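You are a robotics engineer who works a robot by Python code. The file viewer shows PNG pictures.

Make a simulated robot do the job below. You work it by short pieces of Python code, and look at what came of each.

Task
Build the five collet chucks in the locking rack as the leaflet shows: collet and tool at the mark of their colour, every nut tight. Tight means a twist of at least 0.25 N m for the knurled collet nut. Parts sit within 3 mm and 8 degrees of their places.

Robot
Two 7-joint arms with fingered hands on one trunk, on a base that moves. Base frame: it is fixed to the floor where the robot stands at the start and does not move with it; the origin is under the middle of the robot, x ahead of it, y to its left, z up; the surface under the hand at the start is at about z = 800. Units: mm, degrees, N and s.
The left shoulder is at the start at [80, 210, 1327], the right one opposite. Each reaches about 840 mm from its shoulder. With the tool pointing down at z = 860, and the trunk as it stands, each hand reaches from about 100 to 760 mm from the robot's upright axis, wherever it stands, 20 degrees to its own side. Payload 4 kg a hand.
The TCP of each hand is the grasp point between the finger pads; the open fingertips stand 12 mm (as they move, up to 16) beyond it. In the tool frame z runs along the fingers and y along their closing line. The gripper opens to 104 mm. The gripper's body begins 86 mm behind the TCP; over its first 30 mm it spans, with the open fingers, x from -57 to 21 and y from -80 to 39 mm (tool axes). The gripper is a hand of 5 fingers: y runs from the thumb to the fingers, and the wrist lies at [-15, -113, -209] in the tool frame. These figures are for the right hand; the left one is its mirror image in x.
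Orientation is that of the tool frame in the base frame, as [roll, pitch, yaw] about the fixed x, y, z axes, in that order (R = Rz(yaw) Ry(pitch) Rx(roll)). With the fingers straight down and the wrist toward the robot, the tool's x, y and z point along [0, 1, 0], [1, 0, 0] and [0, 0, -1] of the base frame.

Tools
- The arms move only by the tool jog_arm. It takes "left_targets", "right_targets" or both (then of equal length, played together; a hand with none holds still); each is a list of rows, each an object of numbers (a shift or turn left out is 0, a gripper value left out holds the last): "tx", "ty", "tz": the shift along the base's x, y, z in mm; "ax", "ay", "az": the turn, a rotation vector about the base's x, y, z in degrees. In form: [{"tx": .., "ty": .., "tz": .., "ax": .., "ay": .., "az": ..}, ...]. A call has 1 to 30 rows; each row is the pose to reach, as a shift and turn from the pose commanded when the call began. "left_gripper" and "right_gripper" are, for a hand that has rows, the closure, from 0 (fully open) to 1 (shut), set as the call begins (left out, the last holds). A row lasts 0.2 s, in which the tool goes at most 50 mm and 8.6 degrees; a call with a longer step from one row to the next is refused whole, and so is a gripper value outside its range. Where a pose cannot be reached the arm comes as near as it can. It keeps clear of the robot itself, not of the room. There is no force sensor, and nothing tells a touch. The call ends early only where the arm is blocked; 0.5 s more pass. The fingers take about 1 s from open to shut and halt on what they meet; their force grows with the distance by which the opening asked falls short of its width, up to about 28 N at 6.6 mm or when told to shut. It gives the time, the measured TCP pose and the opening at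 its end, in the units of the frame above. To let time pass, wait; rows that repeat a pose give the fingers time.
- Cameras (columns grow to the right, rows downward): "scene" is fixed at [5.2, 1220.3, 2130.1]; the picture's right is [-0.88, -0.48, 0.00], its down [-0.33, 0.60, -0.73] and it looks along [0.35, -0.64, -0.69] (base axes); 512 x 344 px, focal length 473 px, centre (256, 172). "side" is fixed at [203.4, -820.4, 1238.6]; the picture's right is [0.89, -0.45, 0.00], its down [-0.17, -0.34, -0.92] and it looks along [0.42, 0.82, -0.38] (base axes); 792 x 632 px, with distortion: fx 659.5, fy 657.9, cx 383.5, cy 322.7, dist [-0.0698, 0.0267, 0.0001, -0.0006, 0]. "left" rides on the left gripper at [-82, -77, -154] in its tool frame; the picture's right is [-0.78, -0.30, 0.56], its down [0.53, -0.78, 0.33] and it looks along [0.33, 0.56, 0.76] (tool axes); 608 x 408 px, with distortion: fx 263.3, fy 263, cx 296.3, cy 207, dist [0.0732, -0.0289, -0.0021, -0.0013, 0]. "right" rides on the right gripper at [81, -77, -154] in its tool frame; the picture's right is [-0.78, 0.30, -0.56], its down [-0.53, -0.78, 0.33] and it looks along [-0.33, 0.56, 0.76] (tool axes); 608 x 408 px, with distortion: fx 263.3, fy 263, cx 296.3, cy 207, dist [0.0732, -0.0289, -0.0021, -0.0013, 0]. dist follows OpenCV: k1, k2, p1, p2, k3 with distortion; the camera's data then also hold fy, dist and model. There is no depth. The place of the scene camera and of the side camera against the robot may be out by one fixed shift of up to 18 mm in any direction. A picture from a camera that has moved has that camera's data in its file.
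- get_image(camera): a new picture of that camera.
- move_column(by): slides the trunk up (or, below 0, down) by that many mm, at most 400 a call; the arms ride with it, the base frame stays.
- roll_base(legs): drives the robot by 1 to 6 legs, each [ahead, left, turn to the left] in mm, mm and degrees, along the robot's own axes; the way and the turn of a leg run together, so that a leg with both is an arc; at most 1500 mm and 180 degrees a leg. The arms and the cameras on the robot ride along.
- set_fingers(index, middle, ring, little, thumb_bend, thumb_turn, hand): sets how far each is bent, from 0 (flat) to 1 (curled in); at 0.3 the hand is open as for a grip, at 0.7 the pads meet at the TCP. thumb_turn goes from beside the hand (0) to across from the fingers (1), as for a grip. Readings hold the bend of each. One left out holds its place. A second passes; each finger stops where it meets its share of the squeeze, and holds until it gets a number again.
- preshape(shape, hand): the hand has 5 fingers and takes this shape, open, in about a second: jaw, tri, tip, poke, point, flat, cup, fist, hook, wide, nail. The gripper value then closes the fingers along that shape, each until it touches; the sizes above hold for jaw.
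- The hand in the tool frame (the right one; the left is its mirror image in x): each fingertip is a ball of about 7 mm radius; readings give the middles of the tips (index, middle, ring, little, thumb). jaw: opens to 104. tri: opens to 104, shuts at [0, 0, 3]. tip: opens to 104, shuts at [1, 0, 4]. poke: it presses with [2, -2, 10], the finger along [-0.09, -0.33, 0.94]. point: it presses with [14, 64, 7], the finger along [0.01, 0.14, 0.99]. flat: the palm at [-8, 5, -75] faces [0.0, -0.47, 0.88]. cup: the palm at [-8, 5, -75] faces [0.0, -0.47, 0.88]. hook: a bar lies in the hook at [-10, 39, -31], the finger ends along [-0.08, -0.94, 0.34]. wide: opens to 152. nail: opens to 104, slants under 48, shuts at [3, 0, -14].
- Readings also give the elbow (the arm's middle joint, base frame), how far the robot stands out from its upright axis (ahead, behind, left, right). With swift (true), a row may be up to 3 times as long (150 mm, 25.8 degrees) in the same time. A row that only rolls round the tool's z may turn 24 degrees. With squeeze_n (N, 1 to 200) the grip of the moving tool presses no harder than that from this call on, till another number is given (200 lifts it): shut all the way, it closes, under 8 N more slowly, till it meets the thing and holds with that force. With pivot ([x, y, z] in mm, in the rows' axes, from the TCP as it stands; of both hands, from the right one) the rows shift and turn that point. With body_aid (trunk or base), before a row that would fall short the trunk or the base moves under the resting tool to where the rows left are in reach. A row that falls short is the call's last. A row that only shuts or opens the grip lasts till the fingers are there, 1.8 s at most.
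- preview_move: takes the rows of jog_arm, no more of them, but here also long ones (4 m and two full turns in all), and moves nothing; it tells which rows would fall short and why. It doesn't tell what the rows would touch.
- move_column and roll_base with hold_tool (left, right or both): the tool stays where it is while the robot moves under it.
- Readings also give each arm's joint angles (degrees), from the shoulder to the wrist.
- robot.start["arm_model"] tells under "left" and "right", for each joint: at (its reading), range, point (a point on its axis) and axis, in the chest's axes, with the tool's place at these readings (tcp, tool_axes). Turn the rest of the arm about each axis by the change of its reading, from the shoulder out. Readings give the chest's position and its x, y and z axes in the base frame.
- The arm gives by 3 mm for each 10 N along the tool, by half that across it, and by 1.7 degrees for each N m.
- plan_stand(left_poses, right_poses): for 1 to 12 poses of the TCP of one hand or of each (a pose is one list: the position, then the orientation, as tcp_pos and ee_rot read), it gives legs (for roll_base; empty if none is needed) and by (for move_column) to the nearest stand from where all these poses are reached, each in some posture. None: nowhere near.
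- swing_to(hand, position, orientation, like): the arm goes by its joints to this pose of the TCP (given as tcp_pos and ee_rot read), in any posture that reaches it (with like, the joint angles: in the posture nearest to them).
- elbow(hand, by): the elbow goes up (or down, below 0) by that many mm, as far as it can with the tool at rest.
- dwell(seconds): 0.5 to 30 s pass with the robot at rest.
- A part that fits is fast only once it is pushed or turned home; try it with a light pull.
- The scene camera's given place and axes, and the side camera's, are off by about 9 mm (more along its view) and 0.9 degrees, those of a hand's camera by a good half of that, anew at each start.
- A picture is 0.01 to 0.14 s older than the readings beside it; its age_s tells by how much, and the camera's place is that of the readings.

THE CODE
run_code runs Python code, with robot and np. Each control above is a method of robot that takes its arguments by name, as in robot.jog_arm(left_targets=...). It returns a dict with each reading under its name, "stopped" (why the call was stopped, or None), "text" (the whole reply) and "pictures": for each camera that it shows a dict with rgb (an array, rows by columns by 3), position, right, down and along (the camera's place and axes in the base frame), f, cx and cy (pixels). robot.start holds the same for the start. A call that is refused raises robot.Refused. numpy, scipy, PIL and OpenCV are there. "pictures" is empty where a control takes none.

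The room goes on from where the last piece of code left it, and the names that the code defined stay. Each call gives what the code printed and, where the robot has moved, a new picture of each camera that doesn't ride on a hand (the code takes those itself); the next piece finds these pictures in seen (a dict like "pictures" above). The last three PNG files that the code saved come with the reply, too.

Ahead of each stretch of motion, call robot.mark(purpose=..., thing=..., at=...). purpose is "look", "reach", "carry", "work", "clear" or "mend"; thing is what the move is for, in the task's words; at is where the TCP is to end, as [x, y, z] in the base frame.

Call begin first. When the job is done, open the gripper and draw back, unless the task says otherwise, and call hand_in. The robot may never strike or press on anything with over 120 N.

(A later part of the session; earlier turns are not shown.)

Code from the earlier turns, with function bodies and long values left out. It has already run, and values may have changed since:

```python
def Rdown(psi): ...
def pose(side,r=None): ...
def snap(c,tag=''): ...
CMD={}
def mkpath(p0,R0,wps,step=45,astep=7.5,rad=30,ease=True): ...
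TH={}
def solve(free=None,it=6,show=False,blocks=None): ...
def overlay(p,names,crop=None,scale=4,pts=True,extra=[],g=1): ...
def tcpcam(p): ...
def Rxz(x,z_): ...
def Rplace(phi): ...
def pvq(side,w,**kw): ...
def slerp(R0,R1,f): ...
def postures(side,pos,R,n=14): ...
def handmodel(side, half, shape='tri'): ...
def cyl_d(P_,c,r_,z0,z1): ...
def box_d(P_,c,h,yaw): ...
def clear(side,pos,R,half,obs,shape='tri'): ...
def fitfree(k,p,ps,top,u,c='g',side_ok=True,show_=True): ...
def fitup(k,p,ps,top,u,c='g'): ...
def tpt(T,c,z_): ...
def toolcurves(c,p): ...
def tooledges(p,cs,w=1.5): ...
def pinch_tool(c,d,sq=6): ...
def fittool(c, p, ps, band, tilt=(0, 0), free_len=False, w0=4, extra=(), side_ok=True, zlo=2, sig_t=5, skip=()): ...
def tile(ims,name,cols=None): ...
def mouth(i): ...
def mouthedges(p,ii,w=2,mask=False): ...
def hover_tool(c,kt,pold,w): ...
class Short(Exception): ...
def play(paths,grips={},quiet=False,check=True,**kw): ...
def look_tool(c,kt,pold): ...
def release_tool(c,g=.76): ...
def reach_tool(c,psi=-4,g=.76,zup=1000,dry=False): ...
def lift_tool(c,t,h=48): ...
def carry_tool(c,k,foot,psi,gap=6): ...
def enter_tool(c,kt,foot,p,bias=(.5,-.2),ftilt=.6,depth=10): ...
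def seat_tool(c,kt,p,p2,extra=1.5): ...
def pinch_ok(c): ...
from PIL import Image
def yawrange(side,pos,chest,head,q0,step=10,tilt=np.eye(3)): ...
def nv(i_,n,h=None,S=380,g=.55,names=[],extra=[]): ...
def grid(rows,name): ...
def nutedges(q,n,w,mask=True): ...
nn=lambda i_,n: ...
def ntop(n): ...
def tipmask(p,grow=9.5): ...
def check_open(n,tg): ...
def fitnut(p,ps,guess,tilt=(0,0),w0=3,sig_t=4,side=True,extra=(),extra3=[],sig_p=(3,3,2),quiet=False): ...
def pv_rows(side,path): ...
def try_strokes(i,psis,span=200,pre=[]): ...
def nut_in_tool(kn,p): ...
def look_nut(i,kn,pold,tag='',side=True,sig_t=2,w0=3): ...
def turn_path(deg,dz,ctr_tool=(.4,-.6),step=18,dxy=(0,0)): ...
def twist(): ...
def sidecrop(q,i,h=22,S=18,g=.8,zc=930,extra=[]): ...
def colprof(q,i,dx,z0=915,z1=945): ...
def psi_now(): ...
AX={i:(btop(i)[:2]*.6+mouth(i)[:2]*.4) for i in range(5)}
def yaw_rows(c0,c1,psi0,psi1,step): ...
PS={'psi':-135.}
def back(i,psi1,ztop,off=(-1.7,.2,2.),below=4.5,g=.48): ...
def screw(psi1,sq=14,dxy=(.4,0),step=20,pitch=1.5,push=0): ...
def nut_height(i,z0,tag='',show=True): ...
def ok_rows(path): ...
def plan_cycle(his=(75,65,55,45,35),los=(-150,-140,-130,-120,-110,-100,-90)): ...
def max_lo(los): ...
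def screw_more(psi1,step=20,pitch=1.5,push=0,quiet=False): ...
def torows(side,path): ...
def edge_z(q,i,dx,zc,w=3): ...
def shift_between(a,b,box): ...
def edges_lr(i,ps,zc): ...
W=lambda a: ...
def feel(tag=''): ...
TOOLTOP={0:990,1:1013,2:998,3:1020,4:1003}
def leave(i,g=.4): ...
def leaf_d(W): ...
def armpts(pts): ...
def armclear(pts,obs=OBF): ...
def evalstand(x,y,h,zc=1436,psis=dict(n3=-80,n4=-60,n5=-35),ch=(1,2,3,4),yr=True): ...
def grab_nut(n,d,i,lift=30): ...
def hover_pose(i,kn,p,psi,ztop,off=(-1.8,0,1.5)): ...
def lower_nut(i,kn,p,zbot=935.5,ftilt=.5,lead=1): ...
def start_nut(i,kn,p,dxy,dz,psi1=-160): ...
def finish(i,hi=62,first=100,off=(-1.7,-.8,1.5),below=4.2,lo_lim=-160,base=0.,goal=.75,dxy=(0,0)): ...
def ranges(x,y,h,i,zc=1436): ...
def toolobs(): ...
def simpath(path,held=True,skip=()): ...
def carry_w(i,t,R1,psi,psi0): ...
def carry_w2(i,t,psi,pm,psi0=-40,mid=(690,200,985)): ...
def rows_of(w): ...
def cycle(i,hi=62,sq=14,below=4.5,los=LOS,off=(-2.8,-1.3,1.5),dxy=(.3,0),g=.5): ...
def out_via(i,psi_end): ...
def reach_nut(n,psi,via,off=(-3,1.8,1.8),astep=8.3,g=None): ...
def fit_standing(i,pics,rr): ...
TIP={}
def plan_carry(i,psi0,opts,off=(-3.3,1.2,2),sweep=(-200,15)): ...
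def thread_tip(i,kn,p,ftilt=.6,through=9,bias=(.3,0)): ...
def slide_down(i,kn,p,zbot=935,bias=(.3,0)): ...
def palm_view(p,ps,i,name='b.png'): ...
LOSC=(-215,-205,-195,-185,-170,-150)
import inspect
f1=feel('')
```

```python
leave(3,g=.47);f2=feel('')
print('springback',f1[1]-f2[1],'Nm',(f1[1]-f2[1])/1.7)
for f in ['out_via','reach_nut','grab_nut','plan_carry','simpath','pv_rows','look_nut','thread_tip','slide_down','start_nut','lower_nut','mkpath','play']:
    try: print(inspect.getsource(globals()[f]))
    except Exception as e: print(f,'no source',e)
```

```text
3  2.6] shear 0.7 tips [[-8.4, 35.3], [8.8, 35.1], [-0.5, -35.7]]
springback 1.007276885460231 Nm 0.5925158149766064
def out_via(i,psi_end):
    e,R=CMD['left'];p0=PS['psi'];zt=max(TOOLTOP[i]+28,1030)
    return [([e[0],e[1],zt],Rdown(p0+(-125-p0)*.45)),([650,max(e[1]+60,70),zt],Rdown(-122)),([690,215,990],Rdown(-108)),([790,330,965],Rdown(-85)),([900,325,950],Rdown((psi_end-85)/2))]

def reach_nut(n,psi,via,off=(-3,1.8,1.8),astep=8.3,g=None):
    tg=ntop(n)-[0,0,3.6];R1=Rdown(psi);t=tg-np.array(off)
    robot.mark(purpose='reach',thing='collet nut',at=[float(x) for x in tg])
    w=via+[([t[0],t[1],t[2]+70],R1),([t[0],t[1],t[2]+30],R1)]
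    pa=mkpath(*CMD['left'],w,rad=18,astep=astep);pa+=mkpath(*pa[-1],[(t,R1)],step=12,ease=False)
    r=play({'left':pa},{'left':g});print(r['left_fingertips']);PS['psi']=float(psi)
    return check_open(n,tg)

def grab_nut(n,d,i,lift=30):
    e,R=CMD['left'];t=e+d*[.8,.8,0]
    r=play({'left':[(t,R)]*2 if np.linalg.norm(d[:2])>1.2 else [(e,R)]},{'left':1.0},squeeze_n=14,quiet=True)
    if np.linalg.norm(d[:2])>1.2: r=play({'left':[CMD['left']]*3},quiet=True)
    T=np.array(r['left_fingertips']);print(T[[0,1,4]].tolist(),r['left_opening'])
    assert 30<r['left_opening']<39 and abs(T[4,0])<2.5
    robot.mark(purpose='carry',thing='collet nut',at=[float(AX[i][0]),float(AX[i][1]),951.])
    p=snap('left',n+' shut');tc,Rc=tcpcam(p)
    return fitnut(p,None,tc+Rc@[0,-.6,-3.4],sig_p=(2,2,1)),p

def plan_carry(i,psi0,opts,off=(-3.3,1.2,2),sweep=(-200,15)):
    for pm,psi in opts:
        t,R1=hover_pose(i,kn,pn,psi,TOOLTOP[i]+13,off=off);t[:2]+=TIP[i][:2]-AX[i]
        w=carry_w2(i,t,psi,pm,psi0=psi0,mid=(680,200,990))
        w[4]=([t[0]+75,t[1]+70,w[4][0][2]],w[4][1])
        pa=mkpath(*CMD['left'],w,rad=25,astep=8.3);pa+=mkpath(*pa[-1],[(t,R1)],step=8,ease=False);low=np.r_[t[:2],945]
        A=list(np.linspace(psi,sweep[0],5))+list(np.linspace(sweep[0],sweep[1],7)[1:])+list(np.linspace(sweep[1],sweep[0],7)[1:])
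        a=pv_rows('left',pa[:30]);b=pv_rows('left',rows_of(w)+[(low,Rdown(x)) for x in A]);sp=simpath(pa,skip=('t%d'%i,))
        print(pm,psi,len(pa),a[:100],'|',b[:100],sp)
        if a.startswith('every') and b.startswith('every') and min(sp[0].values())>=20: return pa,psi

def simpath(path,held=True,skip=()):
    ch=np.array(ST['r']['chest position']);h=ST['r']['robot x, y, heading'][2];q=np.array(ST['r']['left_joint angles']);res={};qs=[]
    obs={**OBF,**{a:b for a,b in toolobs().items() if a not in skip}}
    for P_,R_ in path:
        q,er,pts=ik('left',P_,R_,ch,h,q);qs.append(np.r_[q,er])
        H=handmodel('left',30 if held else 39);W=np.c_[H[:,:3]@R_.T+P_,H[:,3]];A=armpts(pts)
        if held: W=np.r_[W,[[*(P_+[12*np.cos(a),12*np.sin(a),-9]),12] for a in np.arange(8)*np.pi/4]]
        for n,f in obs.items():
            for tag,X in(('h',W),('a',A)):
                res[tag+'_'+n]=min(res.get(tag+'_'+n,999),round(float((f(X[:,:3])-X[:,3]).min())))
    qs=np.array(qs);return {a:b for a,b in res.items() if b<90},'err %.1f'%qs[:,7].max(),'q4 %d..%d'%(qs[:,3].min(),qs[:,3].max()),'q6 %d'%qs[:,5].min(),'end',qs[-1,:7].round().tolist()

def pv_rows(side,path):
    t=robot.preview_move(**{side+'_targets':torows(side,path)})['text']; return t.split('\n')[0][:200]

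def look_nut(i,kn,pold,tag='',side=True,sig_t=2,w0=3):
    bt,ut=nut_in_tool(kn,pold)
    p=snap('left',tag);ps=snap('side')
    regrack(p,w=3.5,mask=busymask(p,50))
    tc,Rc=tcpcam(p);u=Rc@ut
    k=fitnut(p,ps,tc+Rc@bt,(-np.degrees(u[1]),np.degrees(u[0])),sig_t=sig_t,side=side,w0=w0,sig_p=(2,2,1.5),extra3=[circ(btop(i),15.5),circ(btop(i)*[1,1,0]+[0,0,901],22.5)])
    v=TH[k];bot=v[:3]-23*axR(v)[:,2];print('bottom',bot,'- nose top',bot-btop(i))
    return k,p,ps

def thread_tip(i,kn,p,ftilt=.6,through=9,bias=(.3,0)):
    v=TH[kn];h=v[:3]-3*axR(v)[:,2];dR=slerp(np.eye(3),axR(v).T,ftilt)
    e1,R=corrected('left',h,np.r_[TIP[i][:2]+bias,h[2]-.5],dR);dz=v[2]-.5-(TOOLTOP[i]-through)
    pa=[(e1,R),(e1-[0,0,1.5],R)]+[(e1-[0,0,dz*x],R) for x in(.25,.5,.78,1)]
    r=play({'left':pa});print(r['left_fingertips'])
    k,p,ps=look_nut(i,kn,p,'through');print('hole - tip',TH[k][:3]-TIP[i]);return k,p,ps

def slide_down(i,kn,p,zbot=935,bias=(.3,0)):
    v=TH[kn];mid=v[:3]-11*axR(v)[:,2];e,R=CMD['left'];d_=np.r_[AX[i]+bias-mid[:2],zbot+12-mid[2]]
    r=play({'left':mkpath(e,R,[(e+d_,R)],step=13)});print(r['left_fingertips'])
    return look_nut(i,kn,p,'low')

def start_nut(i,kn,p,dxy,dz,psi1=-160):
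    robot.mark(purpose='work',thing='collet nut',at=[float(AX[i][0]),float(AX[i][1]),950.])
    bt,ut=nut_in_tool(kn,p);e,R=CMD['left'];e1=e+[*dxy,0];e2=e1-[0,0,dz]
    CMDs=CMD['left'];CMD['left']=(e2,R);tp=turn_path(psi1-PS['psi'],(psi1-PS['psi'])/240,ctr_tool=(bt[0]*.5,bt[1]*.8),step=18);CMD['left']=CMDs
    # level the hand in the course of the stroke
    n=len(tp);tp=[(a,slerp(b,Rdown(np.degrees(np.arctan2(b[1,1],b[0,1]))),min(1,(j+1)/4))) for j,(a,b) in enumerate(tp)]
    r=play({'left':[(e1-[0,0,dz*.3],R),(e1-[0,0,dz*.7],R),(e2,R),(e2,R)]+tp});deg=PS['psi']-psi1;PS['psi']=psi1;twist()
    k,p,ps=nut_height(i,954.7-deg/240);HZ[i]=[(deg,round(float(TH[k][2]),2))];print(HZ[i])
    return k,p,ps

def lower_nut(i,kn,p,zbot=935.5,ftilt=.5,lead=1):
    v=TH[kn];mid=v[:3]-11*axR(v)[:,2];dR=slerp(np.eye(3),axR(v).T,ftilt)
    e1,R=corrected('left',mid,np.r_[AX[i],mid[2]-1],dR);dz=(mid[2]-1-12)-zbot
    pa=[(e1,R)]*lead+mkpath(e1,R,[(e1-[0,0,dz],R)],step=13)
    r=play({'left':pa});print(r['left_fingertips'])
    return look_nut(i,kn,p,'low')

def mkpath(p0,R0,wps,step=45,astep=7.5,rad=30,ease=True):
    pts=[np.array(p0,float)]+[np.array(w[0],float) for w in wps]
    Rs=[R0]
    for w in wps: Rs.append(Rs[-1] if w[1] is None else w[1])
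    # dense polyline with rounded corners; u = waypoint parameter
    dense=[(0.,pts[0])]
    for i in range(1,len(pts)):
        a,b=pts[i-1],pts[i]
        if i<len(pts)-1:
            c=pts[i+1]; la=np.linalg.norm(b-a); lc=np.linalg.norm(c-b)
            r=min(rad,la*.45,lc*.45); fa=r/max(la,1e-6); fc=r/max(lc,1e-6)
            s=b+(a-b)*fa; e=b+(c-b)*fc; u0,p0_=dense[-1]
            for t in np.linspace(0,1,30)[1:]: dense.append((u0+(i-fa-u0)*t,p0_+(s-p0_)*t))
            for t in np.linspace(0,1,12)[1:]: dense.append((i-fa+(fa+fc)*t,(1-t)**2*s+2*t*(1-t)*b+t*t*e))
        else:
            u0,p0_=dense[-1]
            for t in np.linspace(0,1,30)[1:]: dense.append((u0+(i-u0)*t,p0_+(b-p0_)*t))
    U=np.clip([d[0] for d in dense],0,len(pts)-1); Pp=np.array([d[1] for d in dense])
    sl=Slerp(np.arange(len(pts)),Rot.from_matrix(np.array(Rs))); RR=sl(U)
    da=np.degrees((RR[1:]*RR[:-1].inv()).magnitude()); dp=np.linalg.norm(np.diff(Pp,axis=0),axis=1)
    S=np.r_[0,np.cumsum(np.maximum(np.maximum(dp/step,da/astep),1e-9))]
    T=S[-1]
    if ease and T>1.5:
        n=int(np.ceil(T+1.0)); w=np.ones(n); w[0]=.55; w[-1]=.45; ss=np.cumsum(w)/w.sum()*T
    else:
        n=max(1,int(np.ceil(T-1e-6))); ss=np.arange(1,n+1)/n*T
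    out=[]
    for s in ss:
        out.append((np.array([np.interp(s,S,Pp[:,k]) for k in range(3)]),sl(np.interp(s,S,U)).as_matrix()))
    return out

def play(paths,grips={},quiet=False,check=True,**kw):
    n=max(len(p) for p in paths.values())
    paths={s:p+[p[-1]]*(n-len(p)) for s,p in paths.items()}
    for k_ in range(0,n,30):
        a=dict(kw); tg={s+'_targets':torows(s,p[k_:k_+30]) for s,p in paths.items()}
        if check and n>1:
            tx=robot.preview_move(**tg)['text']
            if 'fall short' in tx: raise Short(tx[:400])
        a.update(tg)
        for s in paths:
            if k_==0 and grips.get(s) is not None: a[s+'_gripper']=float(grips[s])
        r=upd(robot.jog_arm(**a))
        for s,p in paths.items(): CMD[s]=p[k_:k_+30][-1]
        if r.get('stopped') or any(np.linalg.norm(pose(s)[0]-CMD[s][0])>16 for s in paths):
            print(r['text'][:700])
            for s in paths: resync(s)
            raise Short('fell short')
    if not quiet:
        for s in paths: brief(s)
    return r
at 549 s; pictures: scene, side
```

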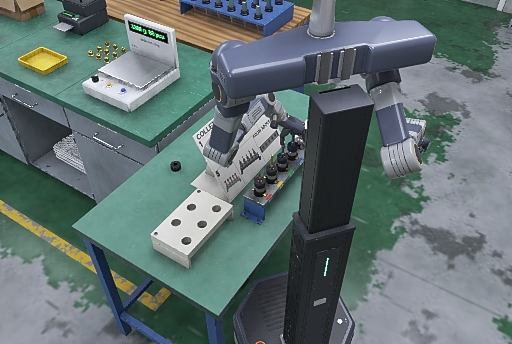

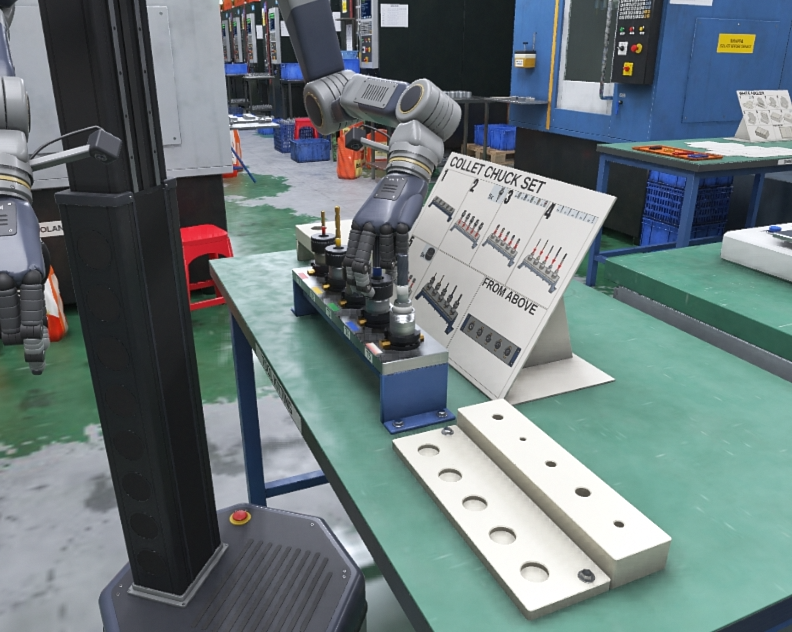

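```python
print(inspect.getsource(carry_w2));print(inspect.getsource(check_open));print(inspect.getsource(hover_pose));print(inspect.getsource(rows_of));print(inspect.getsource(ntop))
print(ntop('n3'),[ (n,ntop(n)) for n in ['n0','n1','n2','n4']] if True else '')
def try_reach(psi,via,off=(-3,1.8,1.8)):
    tg=ntop('n3')-[0,0,3.6];R1=Rdown(psi);t=tg-np.array(off)
    w=via+[([t[0],t[1],t[2]+70],R1),([t[0],t[1],t[2]+30],R1)]
    pa=mkpath(*CMD['left'],w,rad=18,astep=8.3);pa+=mkpath(*pa[-1],[(t,R1)],step=12,ease=False)
    print(psi,len(pa),pv_rows('left',pa[:30])[:120],simpath(pa,held=False,skip=('t3',)))
    return pa
for psi in (-60,-70,-80,-90,-100):
    via=out_via(3,psi)
    try_reach(psi,via)
    via=out_via(3,psi);via[-1]=([920,290,940],via[-1][1]);via.append(([980,200,915],Rdown(psi)))
    try_reach(psi,via)
```

```text
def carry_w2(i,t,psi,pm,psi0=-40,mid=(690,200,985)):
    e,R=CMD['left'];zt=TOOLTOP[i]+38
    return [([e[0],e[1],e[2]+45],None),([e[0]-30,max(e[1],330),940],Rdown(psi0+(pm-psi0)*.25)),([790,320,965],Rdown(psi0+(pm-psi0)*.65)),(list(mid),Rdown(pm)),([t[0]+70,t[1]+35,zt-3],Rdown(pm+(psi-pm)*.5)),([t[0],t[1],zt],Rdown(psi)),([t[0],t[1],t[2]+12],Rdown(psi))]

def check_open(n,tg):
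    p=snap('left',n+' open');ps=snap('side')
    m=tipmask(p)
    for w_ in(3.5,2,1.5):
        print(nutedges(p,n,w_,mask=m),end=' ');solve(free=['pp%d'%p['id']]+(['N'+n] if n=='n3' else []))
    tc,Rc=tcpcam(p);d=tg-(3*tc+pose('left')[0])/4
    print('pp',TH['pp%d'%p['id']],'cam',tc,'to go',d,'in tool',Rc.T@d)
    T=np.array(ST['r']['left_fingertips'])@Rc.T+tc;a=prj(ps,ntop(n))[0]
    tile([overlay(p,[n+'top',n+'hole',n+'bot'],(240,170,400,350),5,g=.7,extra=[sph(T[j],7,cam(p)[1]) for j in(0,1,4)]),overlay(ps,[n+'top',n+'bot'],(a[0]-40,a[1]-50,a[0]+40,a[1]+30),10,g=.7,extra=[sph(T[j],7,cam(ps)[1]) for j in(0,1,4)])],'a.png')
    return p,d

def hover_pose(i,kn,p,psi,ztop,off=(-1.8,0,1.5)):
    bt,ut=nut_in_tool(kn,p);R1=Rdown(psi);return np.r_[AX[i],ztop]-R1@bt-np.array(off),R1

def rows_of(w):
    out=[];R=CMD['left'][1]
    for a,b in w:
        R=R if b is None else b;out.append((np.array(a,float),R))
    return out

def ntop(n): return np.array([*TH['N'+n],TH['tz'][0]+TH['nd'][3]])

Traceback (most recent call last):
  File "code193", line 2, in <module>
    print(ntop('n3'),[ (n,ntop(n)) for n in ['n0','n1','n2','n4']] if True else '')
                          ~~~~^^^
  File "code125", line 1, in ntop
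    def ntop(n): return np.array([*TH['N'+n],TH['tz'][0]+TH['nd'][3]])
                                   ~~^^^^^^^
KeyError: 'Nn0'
at 549 s; pictures: none, as the robot has not moved
```

```python
print(ntop('n3'),[k for k in TH if str(k).startswith('N')])
def try_reach(psi,via,off=(-3,1.8,1.8)):
    tg=ntop('n3')-[0,0,3.6];R1=Rdown(psi);t=tg-np.array(off)
    w=via+[([t[0],t[1],t[2]+70],R1),([t[0],t[1],t[2]+30],R1)]
    pa=mkpath(*CMD['left'],w,rad=18,astep=8.3);pa+=mkpath(*pa[-1],[(t,R1)],step=12,ease=False)
    print(psi,len(pa),pv_rows('left',pa[:30])[:120],simpath(pa,held=False,skip=('t3',)))
    return pa
for psi in (-50,-60,-70,-80,-90,-100):
    via=out_via(3,psi)
    try_reach(psi,via)
    via=out_via(3,psi);via[-1]=([930,280,930],via[-1][1])
    try_reach(psi,via)
```

```text
[984.6 144.2 823.1] ['Nn1', 'Nn2', 'Nn3', 'Nn4', 'Nn5']
-50 25 every row is in reach ({'h_leaf': -5, 'a_leaf': 19, 'h_prop': 20, 'a_prop': 64, 'h_stand': 68, 'h_t0': 67, 'h_t1': 50, 'h_t2': 41, 'h_t4': 24}, 'err 0.0', 'q4 40..117', 'q6 -105', 'end', [28.0, 21.0, 0.0, 41.0, 37.0, -36.0, -62.0])
-50 25 every row is in reach ({'h_leaf': -4, 'a_leaf': 19, 'h_prop': 20, 'a_prop': 64, 'h_stand': 66, 'h_t0': 68, 'h_t1': 50, 'h_t2': 41, 'h_t4': 24}, 'err 0.0', 'q4 40..117', 'q6 -105', 'end', [28.0, 21.0, 1.0, 41.0, 36.0, -37.0, -62.0])
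-60 25 every row is in reach ({'h_leaf': 6, 'a_leaf': 29, 'h_prop': 36, 'a_prop': 75, 'h_stand': 68, 'h_t0': 67, 'h_t1': 50, 'h_t2': 41, 'h_t4': 24}, 'err 0.0', 'q4 35..117', 'q6 -105', 'end', [29.0, 25.0, 3.0, 36.0, 41.0, -42.0, -76.0])
-60 25 every row is in reach ({'h_leaf': 8, 'a_leaf': 29, 'h_prop': 36, 'a_prop': 75, 'h_stand': 66, 'h_t0': 68, 'h_t1': 50, 'h_t2': 41, 'h_t4': 24}, 'err 0.0', 'q4 35..117', 'q6 -105', 'end', [29.0, 25.0, 3.0, 36.0, 41.0, -42.0, -76.0])
-70 25 every row is in reach ({'h_leaf': 24, 'a_leaf': 36, 'h_prop': 53, 'a_prop': 86, 'h_stand': 68, 'h_t0': 67, 'h_t1': 50, 'h_t2': 41, 'h_t4': 24}, 'err 0.0', 'q4 28..117', 'q6 -105', 'end', [30.0, 30.0, 5.0, 29.0, 42.0, -48.0, -89.0])
-70 25 every row is in reach ({'h_leaf': 25, 'a_leaf': 36, 'h_prop': 53, 'a_prop': 86, 'h_stand': 67, 'h_t0': 68, 'h_t1': 50, 'h_t2': 41, 'h_t4': 24}, 'err 0.0', 'q4 28..117', 'q6 -105', 'end', [30.0, 30.0, 5.0, 29.0, 42.0, -48.0, -89.0])
-80 25 every row is in reach ({'h_leaf': 41, 'a_leaf': 44, 'h_prop': 68, 'h_stand': 68, 'h_t0': 67, 'h_t1': 50, 'h_t2': 41, 'h_t4': 24}, 'err 0.0', 'q4 19..117', 'q6 -105', 'end', [31.0, 36.0, 6.0, 19.0, 42.0, -52.0, -100.0])
-80 25 every row is in reach ({'h_leaf': 39, 'a_leaf': 44, 'h_prop': 68, 'h_stand': 67, 'h_t0': 68, 'h_t1': 50, 'h_t2': 41, 'h_t4': 24}, 'err 0.0', 'q4 19..117', 'q6 -105', 'end', [31.0, 36.0, 6.0, 19.0, 42.0, -52.0, -100.0])
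-90 25 every row is in reach ({'h_leaf': 41, 'a_leaf': 55, 'h_prop': 64, 'h_stand': 68, 'h_t0': 67, 'h_t1': 50, 'h_t2': 41, 'h_t4': 24}, 'err 0.4', 'q4 4..117', 'q6 -105', 'end', [33.0, 45.0, 7.0, 4.0, 41.0, -53.0, -112.0])
-90 25 every row is in reach ({'h_leaf': 39, 'a_leaf': 55, 'h_prop': 67, 'h_stand': 67, 'h_t0': 68, 'h_t1': 50, 'h_t2': 41, 'h_t4': 24}, 'err 0.4', 'q4 4..117', 'q6 -105', 'end', [33.0, 45.0, 7.0, 4.0, 41.0, -53.0, -112.0])
-100 25 left hand would fall short: row 25 (row 25: joint 4 at its end (1 is at the shoulder); short by 7.0 mm and 0.0 degrees;  ({'h_leaf': 41, 'a_leaf': 60, 'h_prop': 58, 'h_stand': 68, 'h_t0': 67, 'h_t1': 50, 'h_t2': 41, 'h_t4': 24}, 'err 10.0', 'q4 4..117', 'q6 -105', 'end', [32.0, 45.0, 7.0, 4.0, 38.0, -57.0, -118.0])
-100 25 left hand would fall short: row 25 (row 25: joint 4 at its end (1 is at the shoulder); short by 7.0 mm and 0.0 degrees;  ({'h_leaf': 39, 'a_leaf': 60, 'h_prop': 62, 'h_stand': 67, 'h_t0': 68, 'h_t1': 50, 'h_t2': 41, 'h_t4': 24}, 'err 10.0', 'q4 4..117', 'q6 -105', 'end', [32.0, 45.0, 6.0, 4.0, 39.0, -57.0, -118.0])
at 549 s; pictures: scene, side
```

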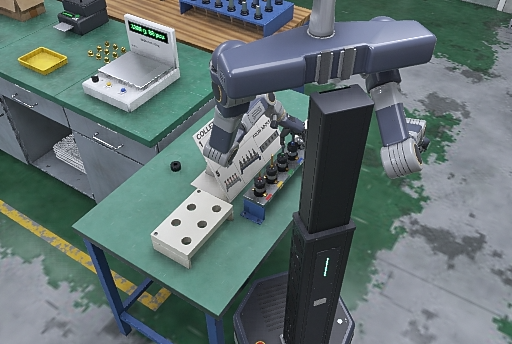

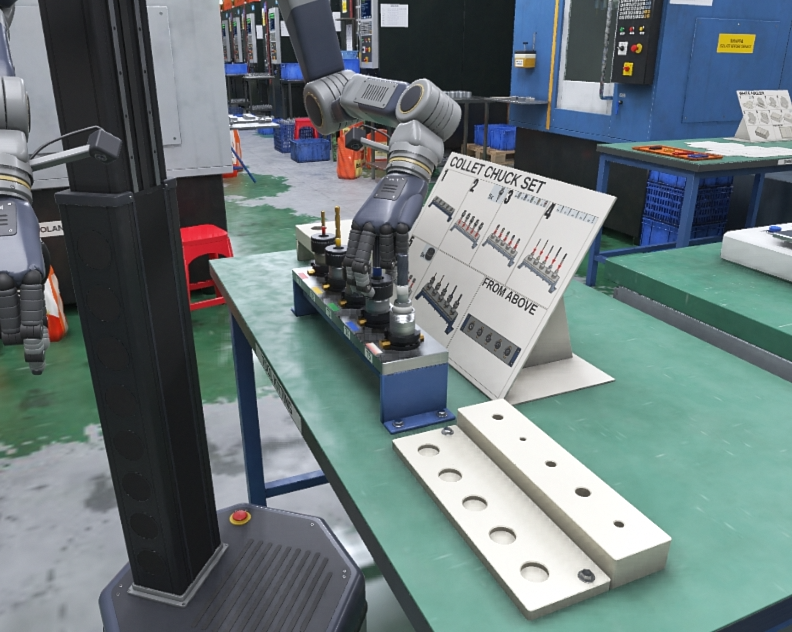

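```python
psi=-80;via=out_via(3,psi);via[-1]=([915,305,940],via[-1][1])
tg=ntop('n3')-[0,0,3.6];R1=Rdown(psi);off=np.array((-3,1.8,1.8));t=tg-off
robot.mark(purpose='reach',thing='collet nut',at=[float(x) for x in tg])
w=via+[([t[0],t[1]+8,t[2]+75],R1),([t[0],t[1],t[2]+36],R1)]
pa=mkpath(*CMD['left'],w,rad=18,astep=8.3)
print(len(pa),simpath(pa,held=False,skip=('t3',)))
r=play({'left':pa});PS['psi']=float(psi);print(r['left_fingertips'])
p=snap('left','n3 above');ps=snap('side')
Image.fromarray(p['rgb']).resize((1216,816)).save('b.png')
tile([overlay(p,['n3top','n3hole','n3bot'],(240,170,420,350),5,g=.7)],'a.png')
```

```text
22 ({'h_leaf': 39, 'a_leaf': 48, 'h_prop': 68, 'h_stand': 67, 'h_t0': 68, 'h_t1': 50, 'h_t2': 41, 'h_t4': 24}, 'err 0.0', 'q4 35..117', 'q6 -105', 'end', [31.0, 30.0, 5.0, 35.0, 39.0, -60.0, -91.0])
left t 554.2 pos [984.4 144.2 857.3] rot [180.0, 0.0, 10.1] err [-3.2  1.8  3.6] [-0.   0.   0.1] open 55.3 elbow [697.5, 305.1, 1163.2] q [32.9, 28.3, 0.3, 39.2, 40.5, -60.6, -89.0]
[[-8.4, 35.3, 3.8], [8.8, 35.1, 3.8], [24.5, -6.3, -56.0], [36.1, -7.5, -62.4], [-0.5, -35.7, 3.1]]
at 554 s; pictures: scene, side, b.png, a.png
```

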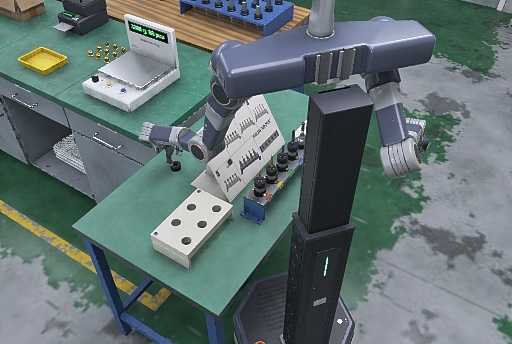

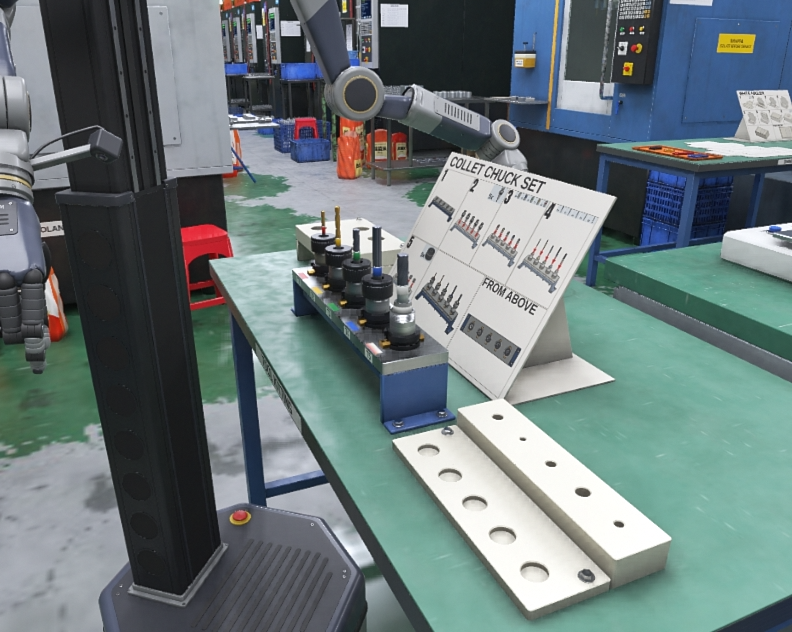

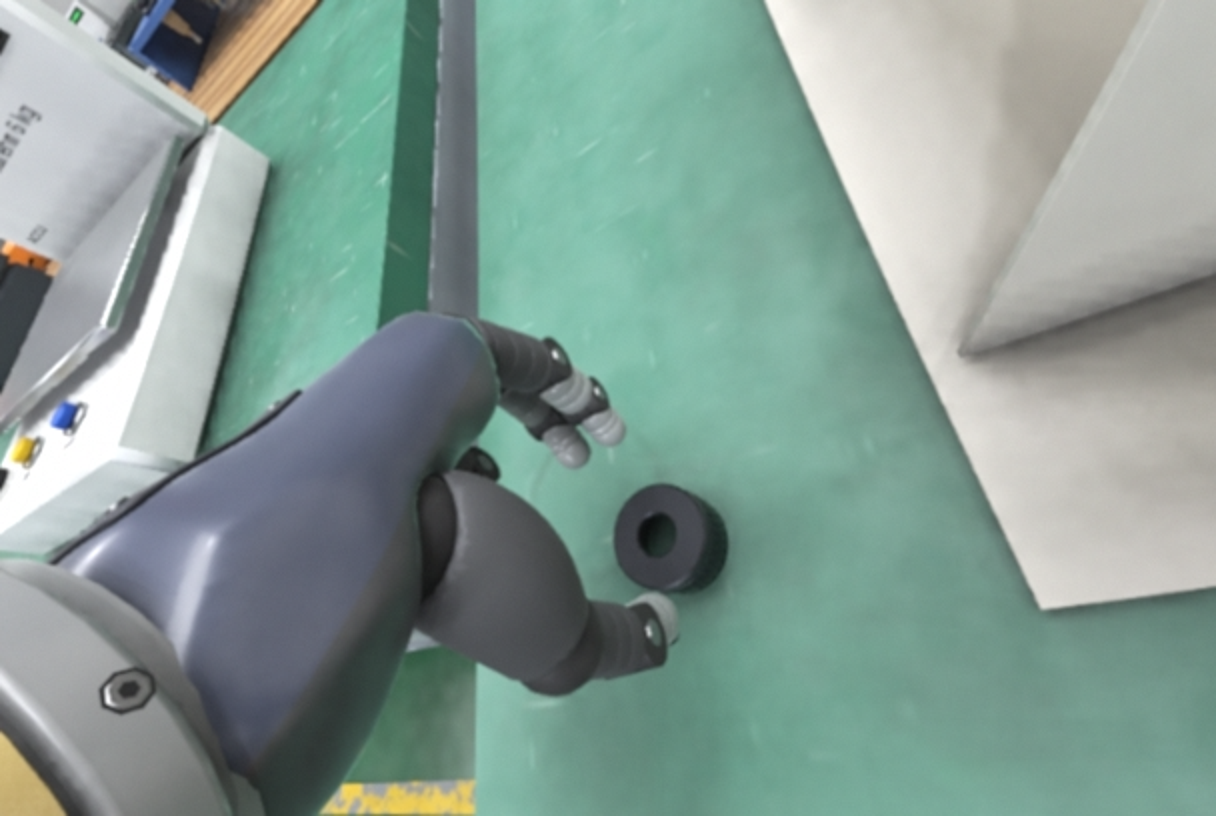

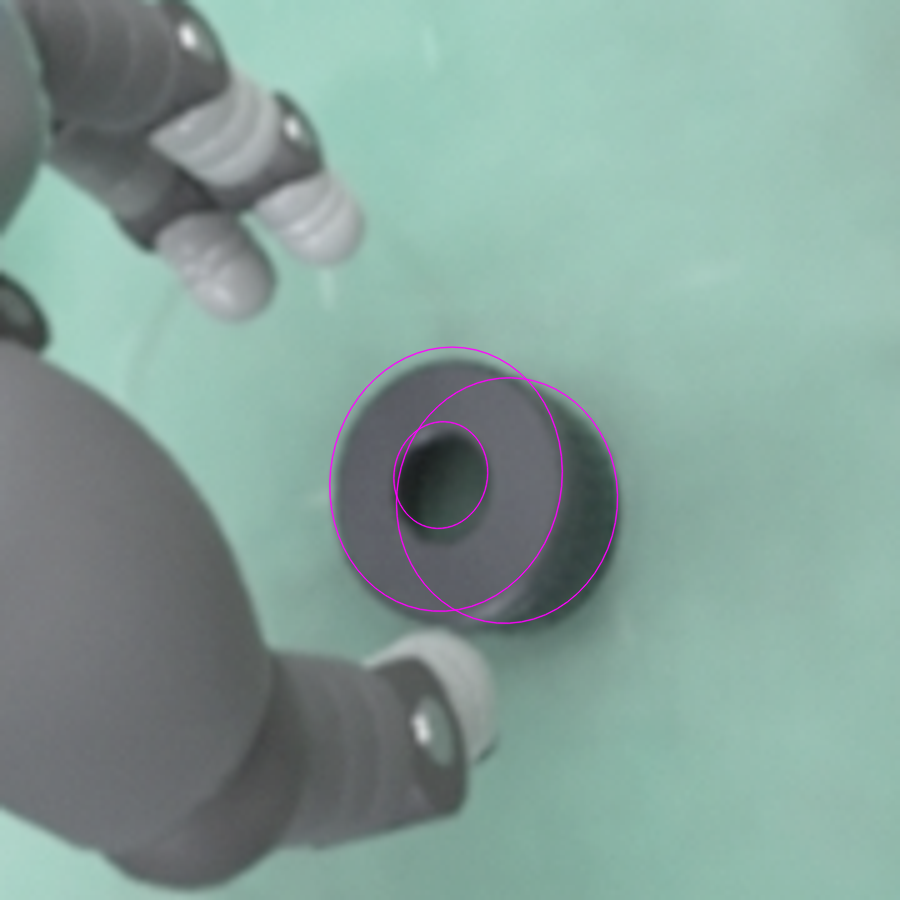

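```python
m=tipmask(p)
for w_ in(4.5,2.5,1.5):
    print(nutedges(p,'n3',w_,mask=m),end=' ');solve(free=['pp%d'%p['id'],'Nn3'])
tc,Rc=tcpcam(p);print(ntop('n3'),TH['pp%d'%p['id']],tc,pose('left')[0],CMD['left'][0])
tile([overlay(p,['n3top','n3hole','n3bot'],(240,170,420,350),5,g=.7)],'b.png')
tg=ntop('n3')-[0,0,3.6];cur=(3*tc+pose('left')[0])/4
t=CMD['left'][0]+(tg-cur)+[0,0,.3];print(tg,t)
pa=mkpath(*CMD['left'],[([t[0],t[1],t[2]+22],R1),(t,R1)],step=12,rad=5,ease=False)
print(pv_rows('left',pa),simpath(pa,held=False))
```

```text
[16, 14, 9] [16, 14, 16] [16, 14, 16] [984.6 144.3 823.1] [-0.2 -1.7  0.6 -0.  -0.  -0. ] [985.4 143.2 856.2] [984.4 144.2 857.3] [987.6 142.4 853.7]
[984.6 144.3 819.5] [987.1 143.2 817.1]
every row is in reach ({'h_leaf': 51, 'a_leaf': 47, 'h_prop': 71}, 'err 0.0', 'q4 20..32', 'q6 -57', 'end', [32.0, 35.0, 2.0, 20.0, 45.0, -52.0, -99.0])
at 554 s; pictures: scene, side, b.png
```

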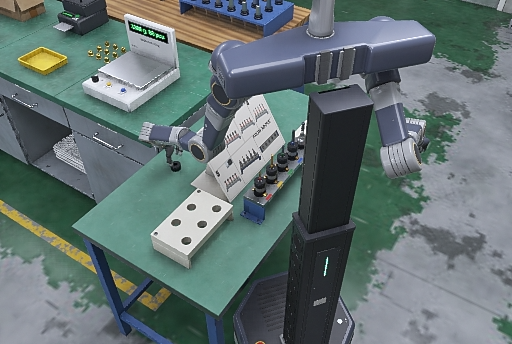

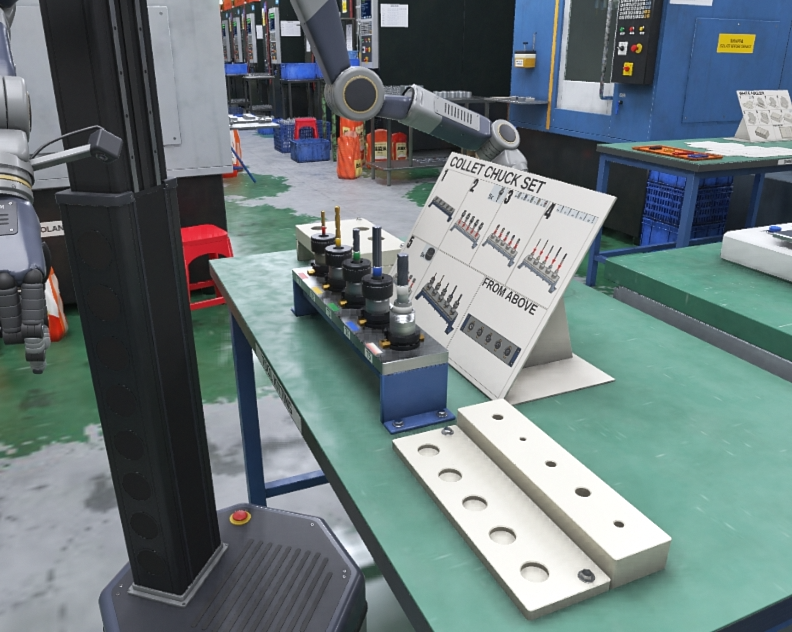

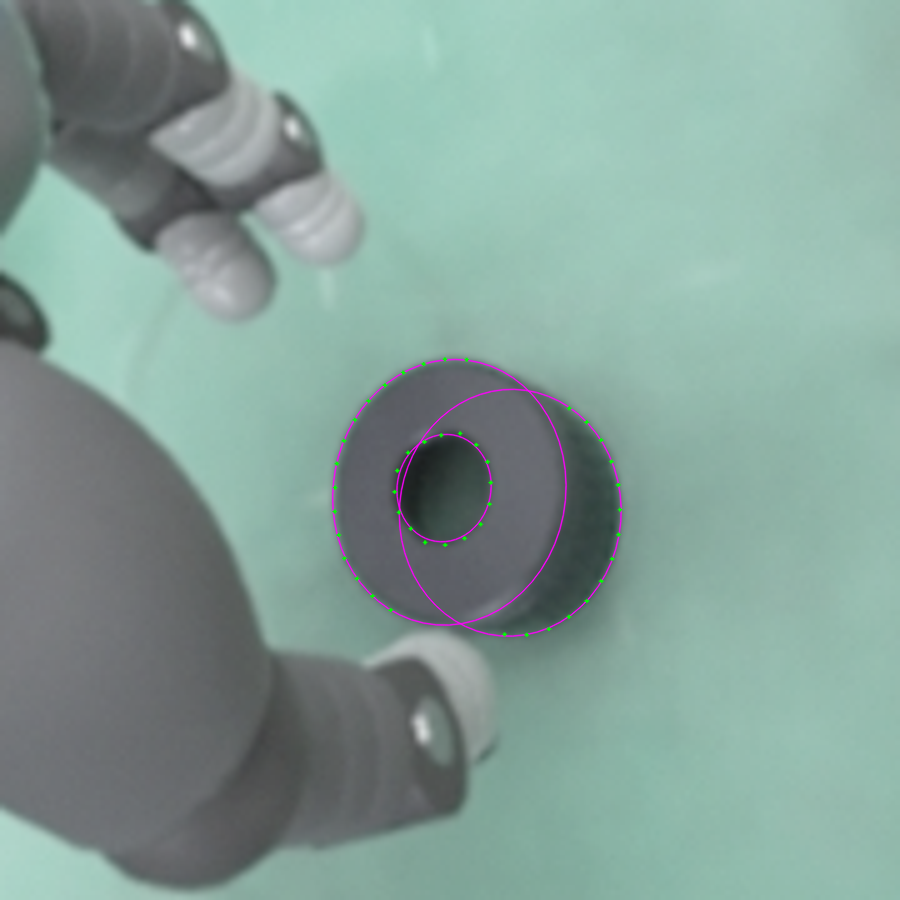

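```python
r=play({'left':pa});print(r['left_fingertips'])
p,d=check_open('n3',tg)
```

```text
left t 555.4 pos [984.3 143.5 821.2] rot [180.0, 0.1, 10.1] err [-2.8  0.3  4.1] [-0.   0.1  0.1] open 55.3 elbow [715.8, 299.6, 1173.7] q [32.6, 32.2, 1.7, 25.7, 43.8, -53.8, -96.9]
[[-8.4, 35.3, 3.8], [8.8, 35.1, 3.8], [24.5, -6.3, -56.0], [36.1, -7.5, -62.4], [-0.5, -35.7, 3.1]]
[11, 12, 14] [10, 12, 16] [10, 12, 16] pp [-0.1 -1.  -0.9 -0.   0.  -0. ] cam [983.5 143.7 819.8] to go [ 0.9  0.7 -0.6] in tool [ 1.  -0.5  0.6]
at 555 s; pictures: scene, side, a.png
```

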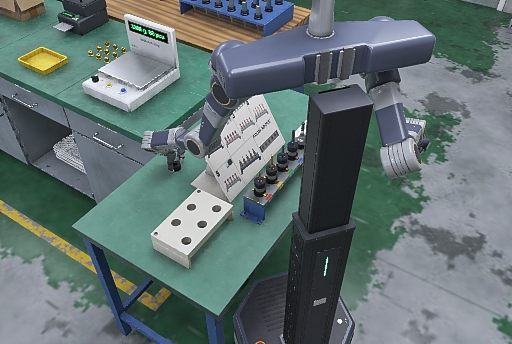

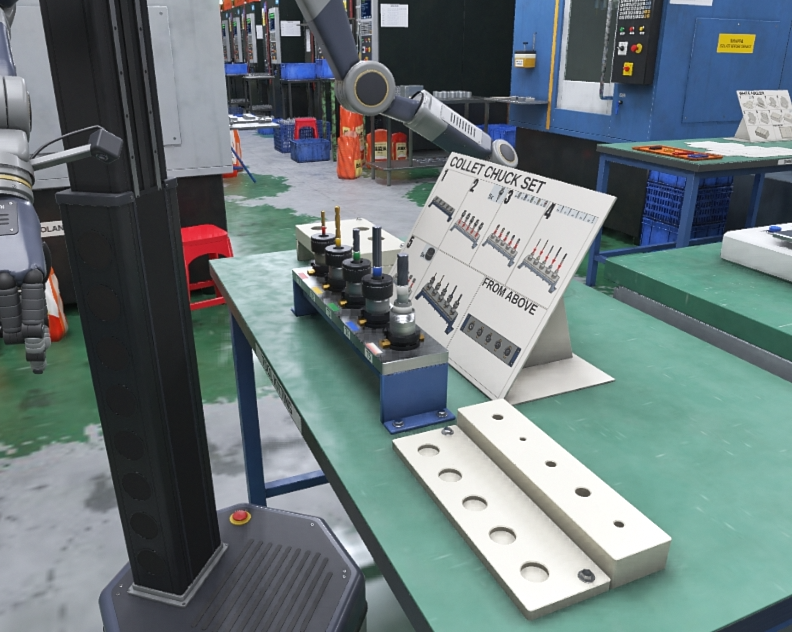

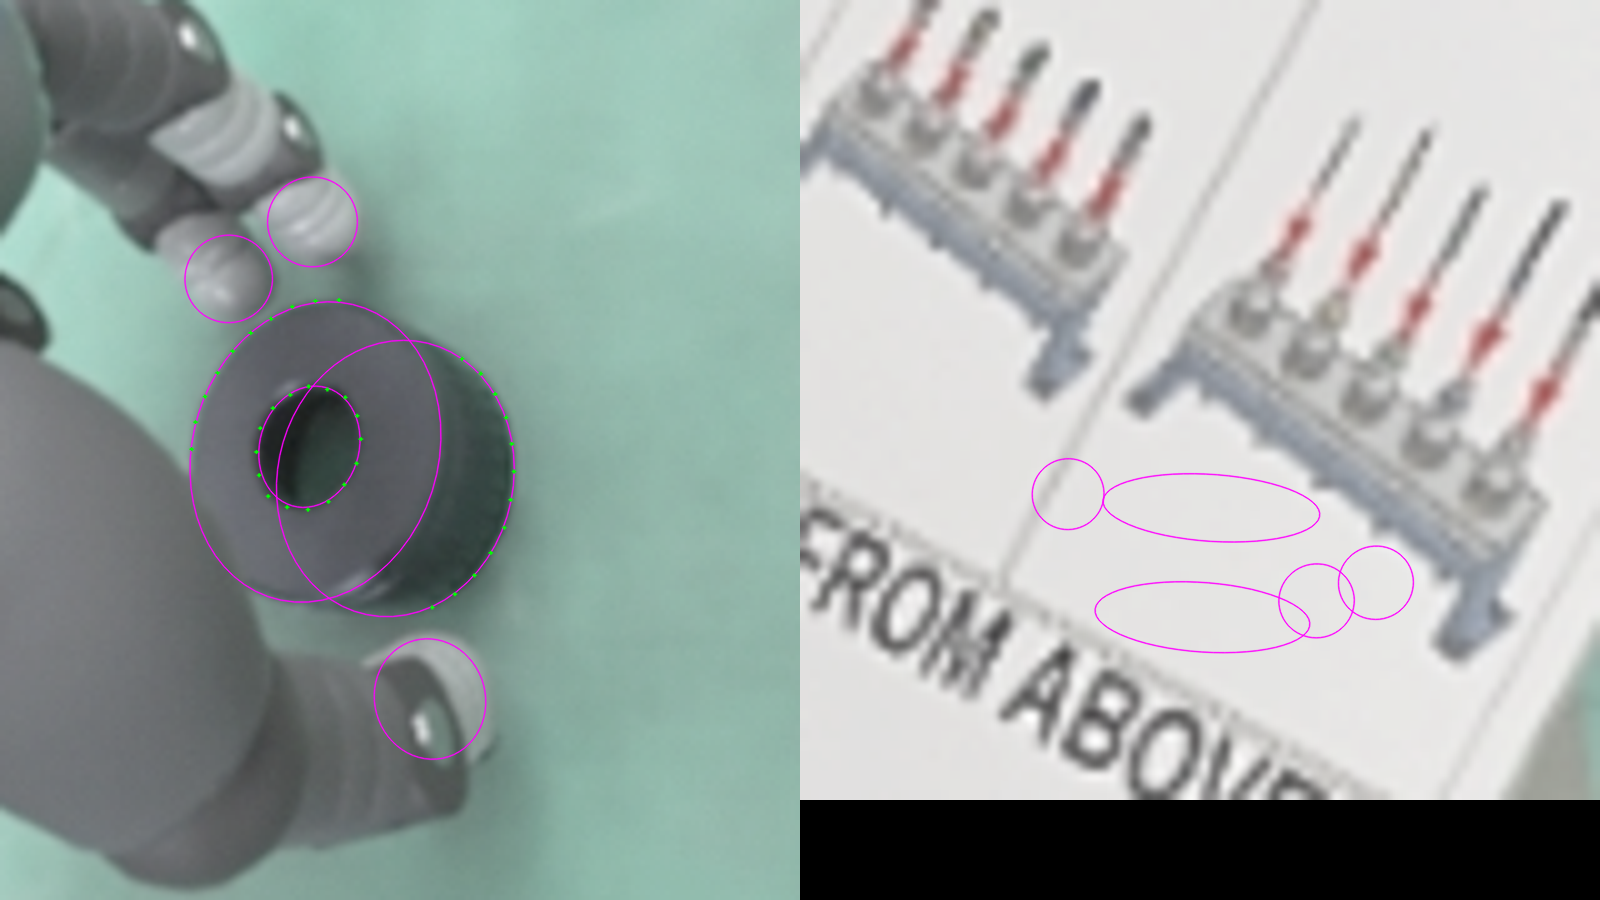

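```python
e,R=CMD['left'];t=e+[.7,.5,-.6]
r=play({'left':[(t,R)]*4},{'left':1.0},squeeze_n=14)
T=np.array(r['left_fingertips']);print(T[[0,1,4]].tolist(),r['left_opening'])
p=snap('left','n3 shut');tc,Rc=tcpcam(p)
kn=fitnut(p,None,tc+Rc@[0,-.6,-3.4],sig_p=(2,2,1));pn=p
print(nut_in_tool(kn,pn))
```

```text
left t 556.6 pos [984.7 143.8 820.7] rot [-180.0, 0.0, 10.2] err [-3.1  0.1  4.2] [0.  0.  0.2] open 36.2 elbow [717.6, 301.3, 1172.6] q [32.6, 32.4, 1.7, 25.3, 43.9, -53.7, -97.2]
[[-9.1, 23.9, 3.7], [8.7, 25.0, 3.8], [-0.1, -26.5, 3.1]] 36.2
nut top [984.4 146.  824.2  -0.5   0.4] sd [0.3 0.2 0.5 0.8 0.7] | in tool [ 0.5 -1.  -4. ] axis [ 0.4 -0.5] tcp [984.1 144.9 820.3] offs [-3.5  0.8  3.9]
(array([ 0.5, -1. , -4. ]), array([ 0., -0., -1.]))
at 557 s; pictures: scene, side, a.png
```

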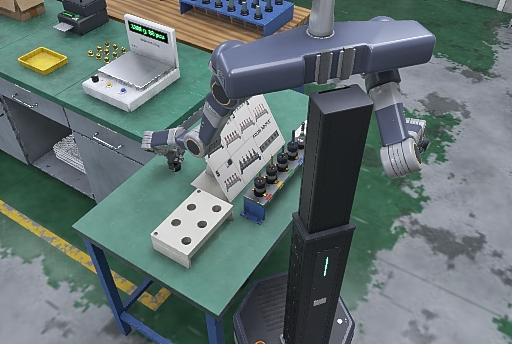

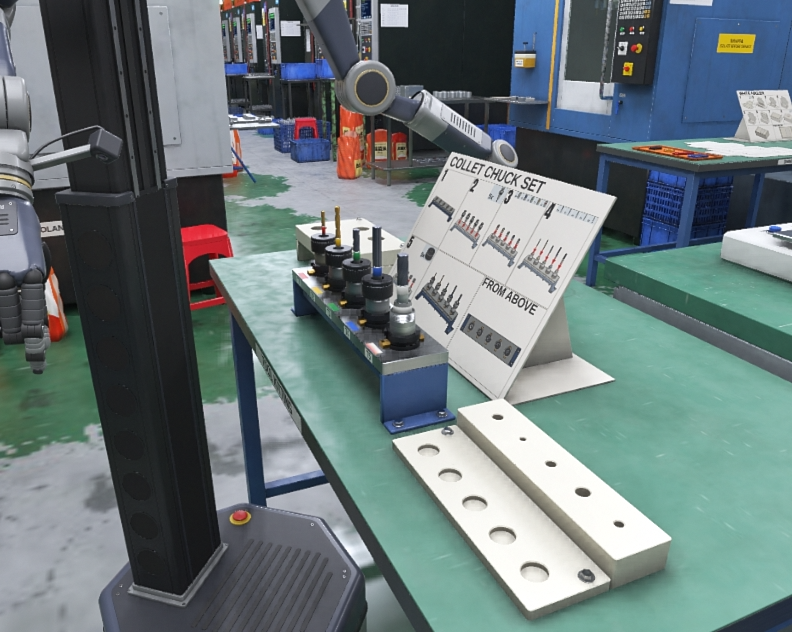

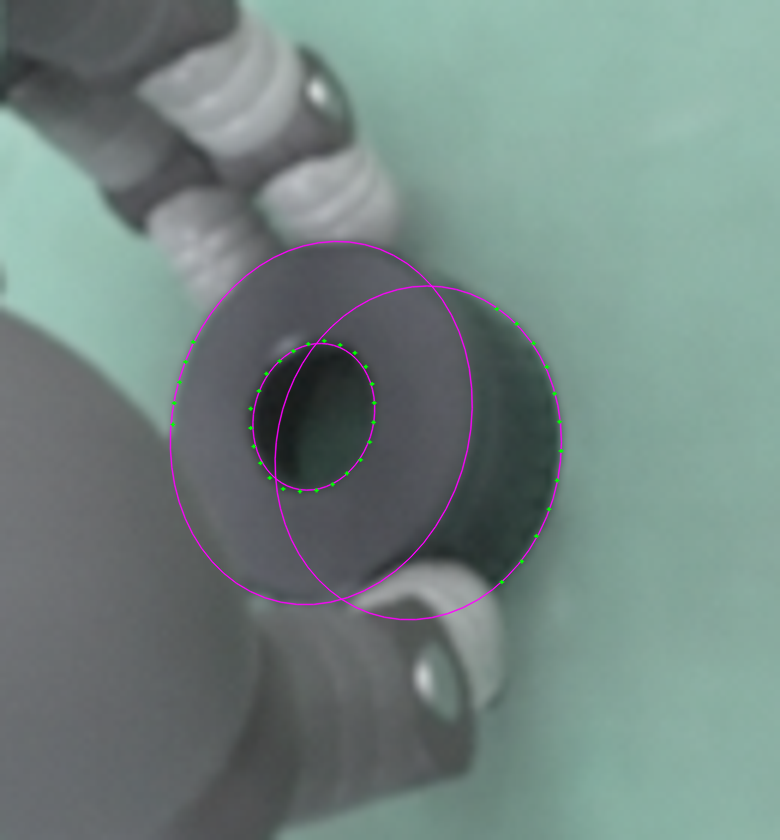

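```python
def carry_last(pm,psi,sweep=(-185,15),off=(-3.6,1.4,2.6),verbose=True):
    i=4
    t,R1=hover_pose(i,kn,pn,psi,TOOLTOP[i]+13,off=off);t[:2]+=TIP[i][:2]-AX[i]
    e,R=CMD['left'];zt=TOOLTOP[i]+38;zb=TOOLTOP[3]+42
    w=[([e[0],e[1]+3,e[2]+45],None),([925,300,935],Rdown(-82)),([790,325,965],Rdown(-80+(pm+80)*.5)),([680,200,990],Rdown(pm)),([645,20,zt+5],Rdown(pm+(psi-pm)*.4)),([t[0]+55,t[1]+25,zt],Rdown(pm+(psi-pm)*.8)),([t[0],t[1],zt],Rdown(psi)),([t[0],t[1],t[2]+12],Rdown(psi))]
    pa=mkpath(*CMD['left'],w,rad=25,astep=8.3);pa+=mkpath(*pa[-1],[(t,R1)],step=8,ease=False);low=np.r_[t[:2],945]
    A=list(np.linspace(psi,sweep[0],5))+list(np.linspace(sweep[0],sweep[1],7)[1:])+list(np.linspace(sweep[1],sweep[0],7)[1:])
    a=pv_rows('left',pa[:30]);b=pv_rows('left',rows_of(w)+[(low,Rdown(x)) for x in A]);sp=simpath(pa,skip=('t%d'%i,))
    print(pm,psi,len(pa),a[:100],'|',b[:140],sp)
    return pa,sp
for pm,psi in [(-105,-100),(-100,-70),(-100,-50),(-100,-30),(-95,-10),(-110,-60)]:
    carry_last(pm,psi)
```

```text
-105 -100 24 every row is in reach | every row is in reach ({'h_leaf': 41, 'a_leaf': 50, 'h_prop': 63, 'h_stand': 56, 'h_t0': 63, 'h_t1': 53, 'h_t2': 54, 'h_t3': 26}, 'err 0.0', 'q4 31..118', 'q6 -107', 'end', [-4.0, 26.0, -57.0, 83.0, 20.0, -60.0, 3.0])
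-100 -70 24 every row is in reach | every row is in reach ({'h_leaf': 40, 'a_leaf': 50, 'h_prop': 63, 'h_stand': 56, 'h_t0': 63, 'h_t1': 53, 'h_t2': 54, 'h_t3': 30}, 'err 0.0', 'q4 31..121', 'q6 -106', 'end', [76.0, -45.0, -92.0, 83.0, -39.0, -50.0, -10.0])
-100 -50 24 every row is in reach | every row is in reach ({'h_leaf': 39, 'a_leaf': 50, 'h_prop': 63, 'h_stand': 56, 'h_t0': 63, 'h_t1': 53, 'h_t2': 55, 'h_t3': 32}, 'err 0.0', 'q4 31..121', 'q6 -105', 'end', [75.0, -55.0, -84.0, 78.0, -68.0, -43.0, 20.0])
-100 -30 25 every row is in reach | every row is in reach ({'h_leaf': 42, 'a_leaf': 50, 'h_prop': 64, 'h_stand': 55, 'h_t0': 65, 'h_t1': 54, 'h_t2': 55, 'h_t3': 30}, 'err 0.0', 'q4 31..122', 'q6 -106', 'end', [78.0, -59.0, -85.0, 70.0, -92.0, -49.0, 54.0])
-95 -10 26 every row is in reach | every row is in reach ({'h_leaf': 40, 'a_leaf': 50, 'h_prop': 63, 'h_stand': 55, 'h_t0': 64, 'h_t1': 53, 'h_t2': 53, 'h_t3': 27}, 'err 0.0', 'q4 31..123', 'q6 -104', 'end', [84.0, -61.0, -89.0, 59.0, -103.0, -63.0, 80.0])
-110 -60 24 every row is in reach | every row is in reach ({'h_leaf': 41, 'a_leaf': 50, 'h_prop': 63, 'h_stand': 56, 'h_t0': 63, 'h_t1': 53, 'h_t2': 55, 'h_t3': 33}, 'err 0.0', 'q4 31..119', 'q6 -108', 'end', [75.0, -44.0, -95.0, 81.0, -49.0, -50.0, 9.0])
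at 557 s; pictures: scene, side
```

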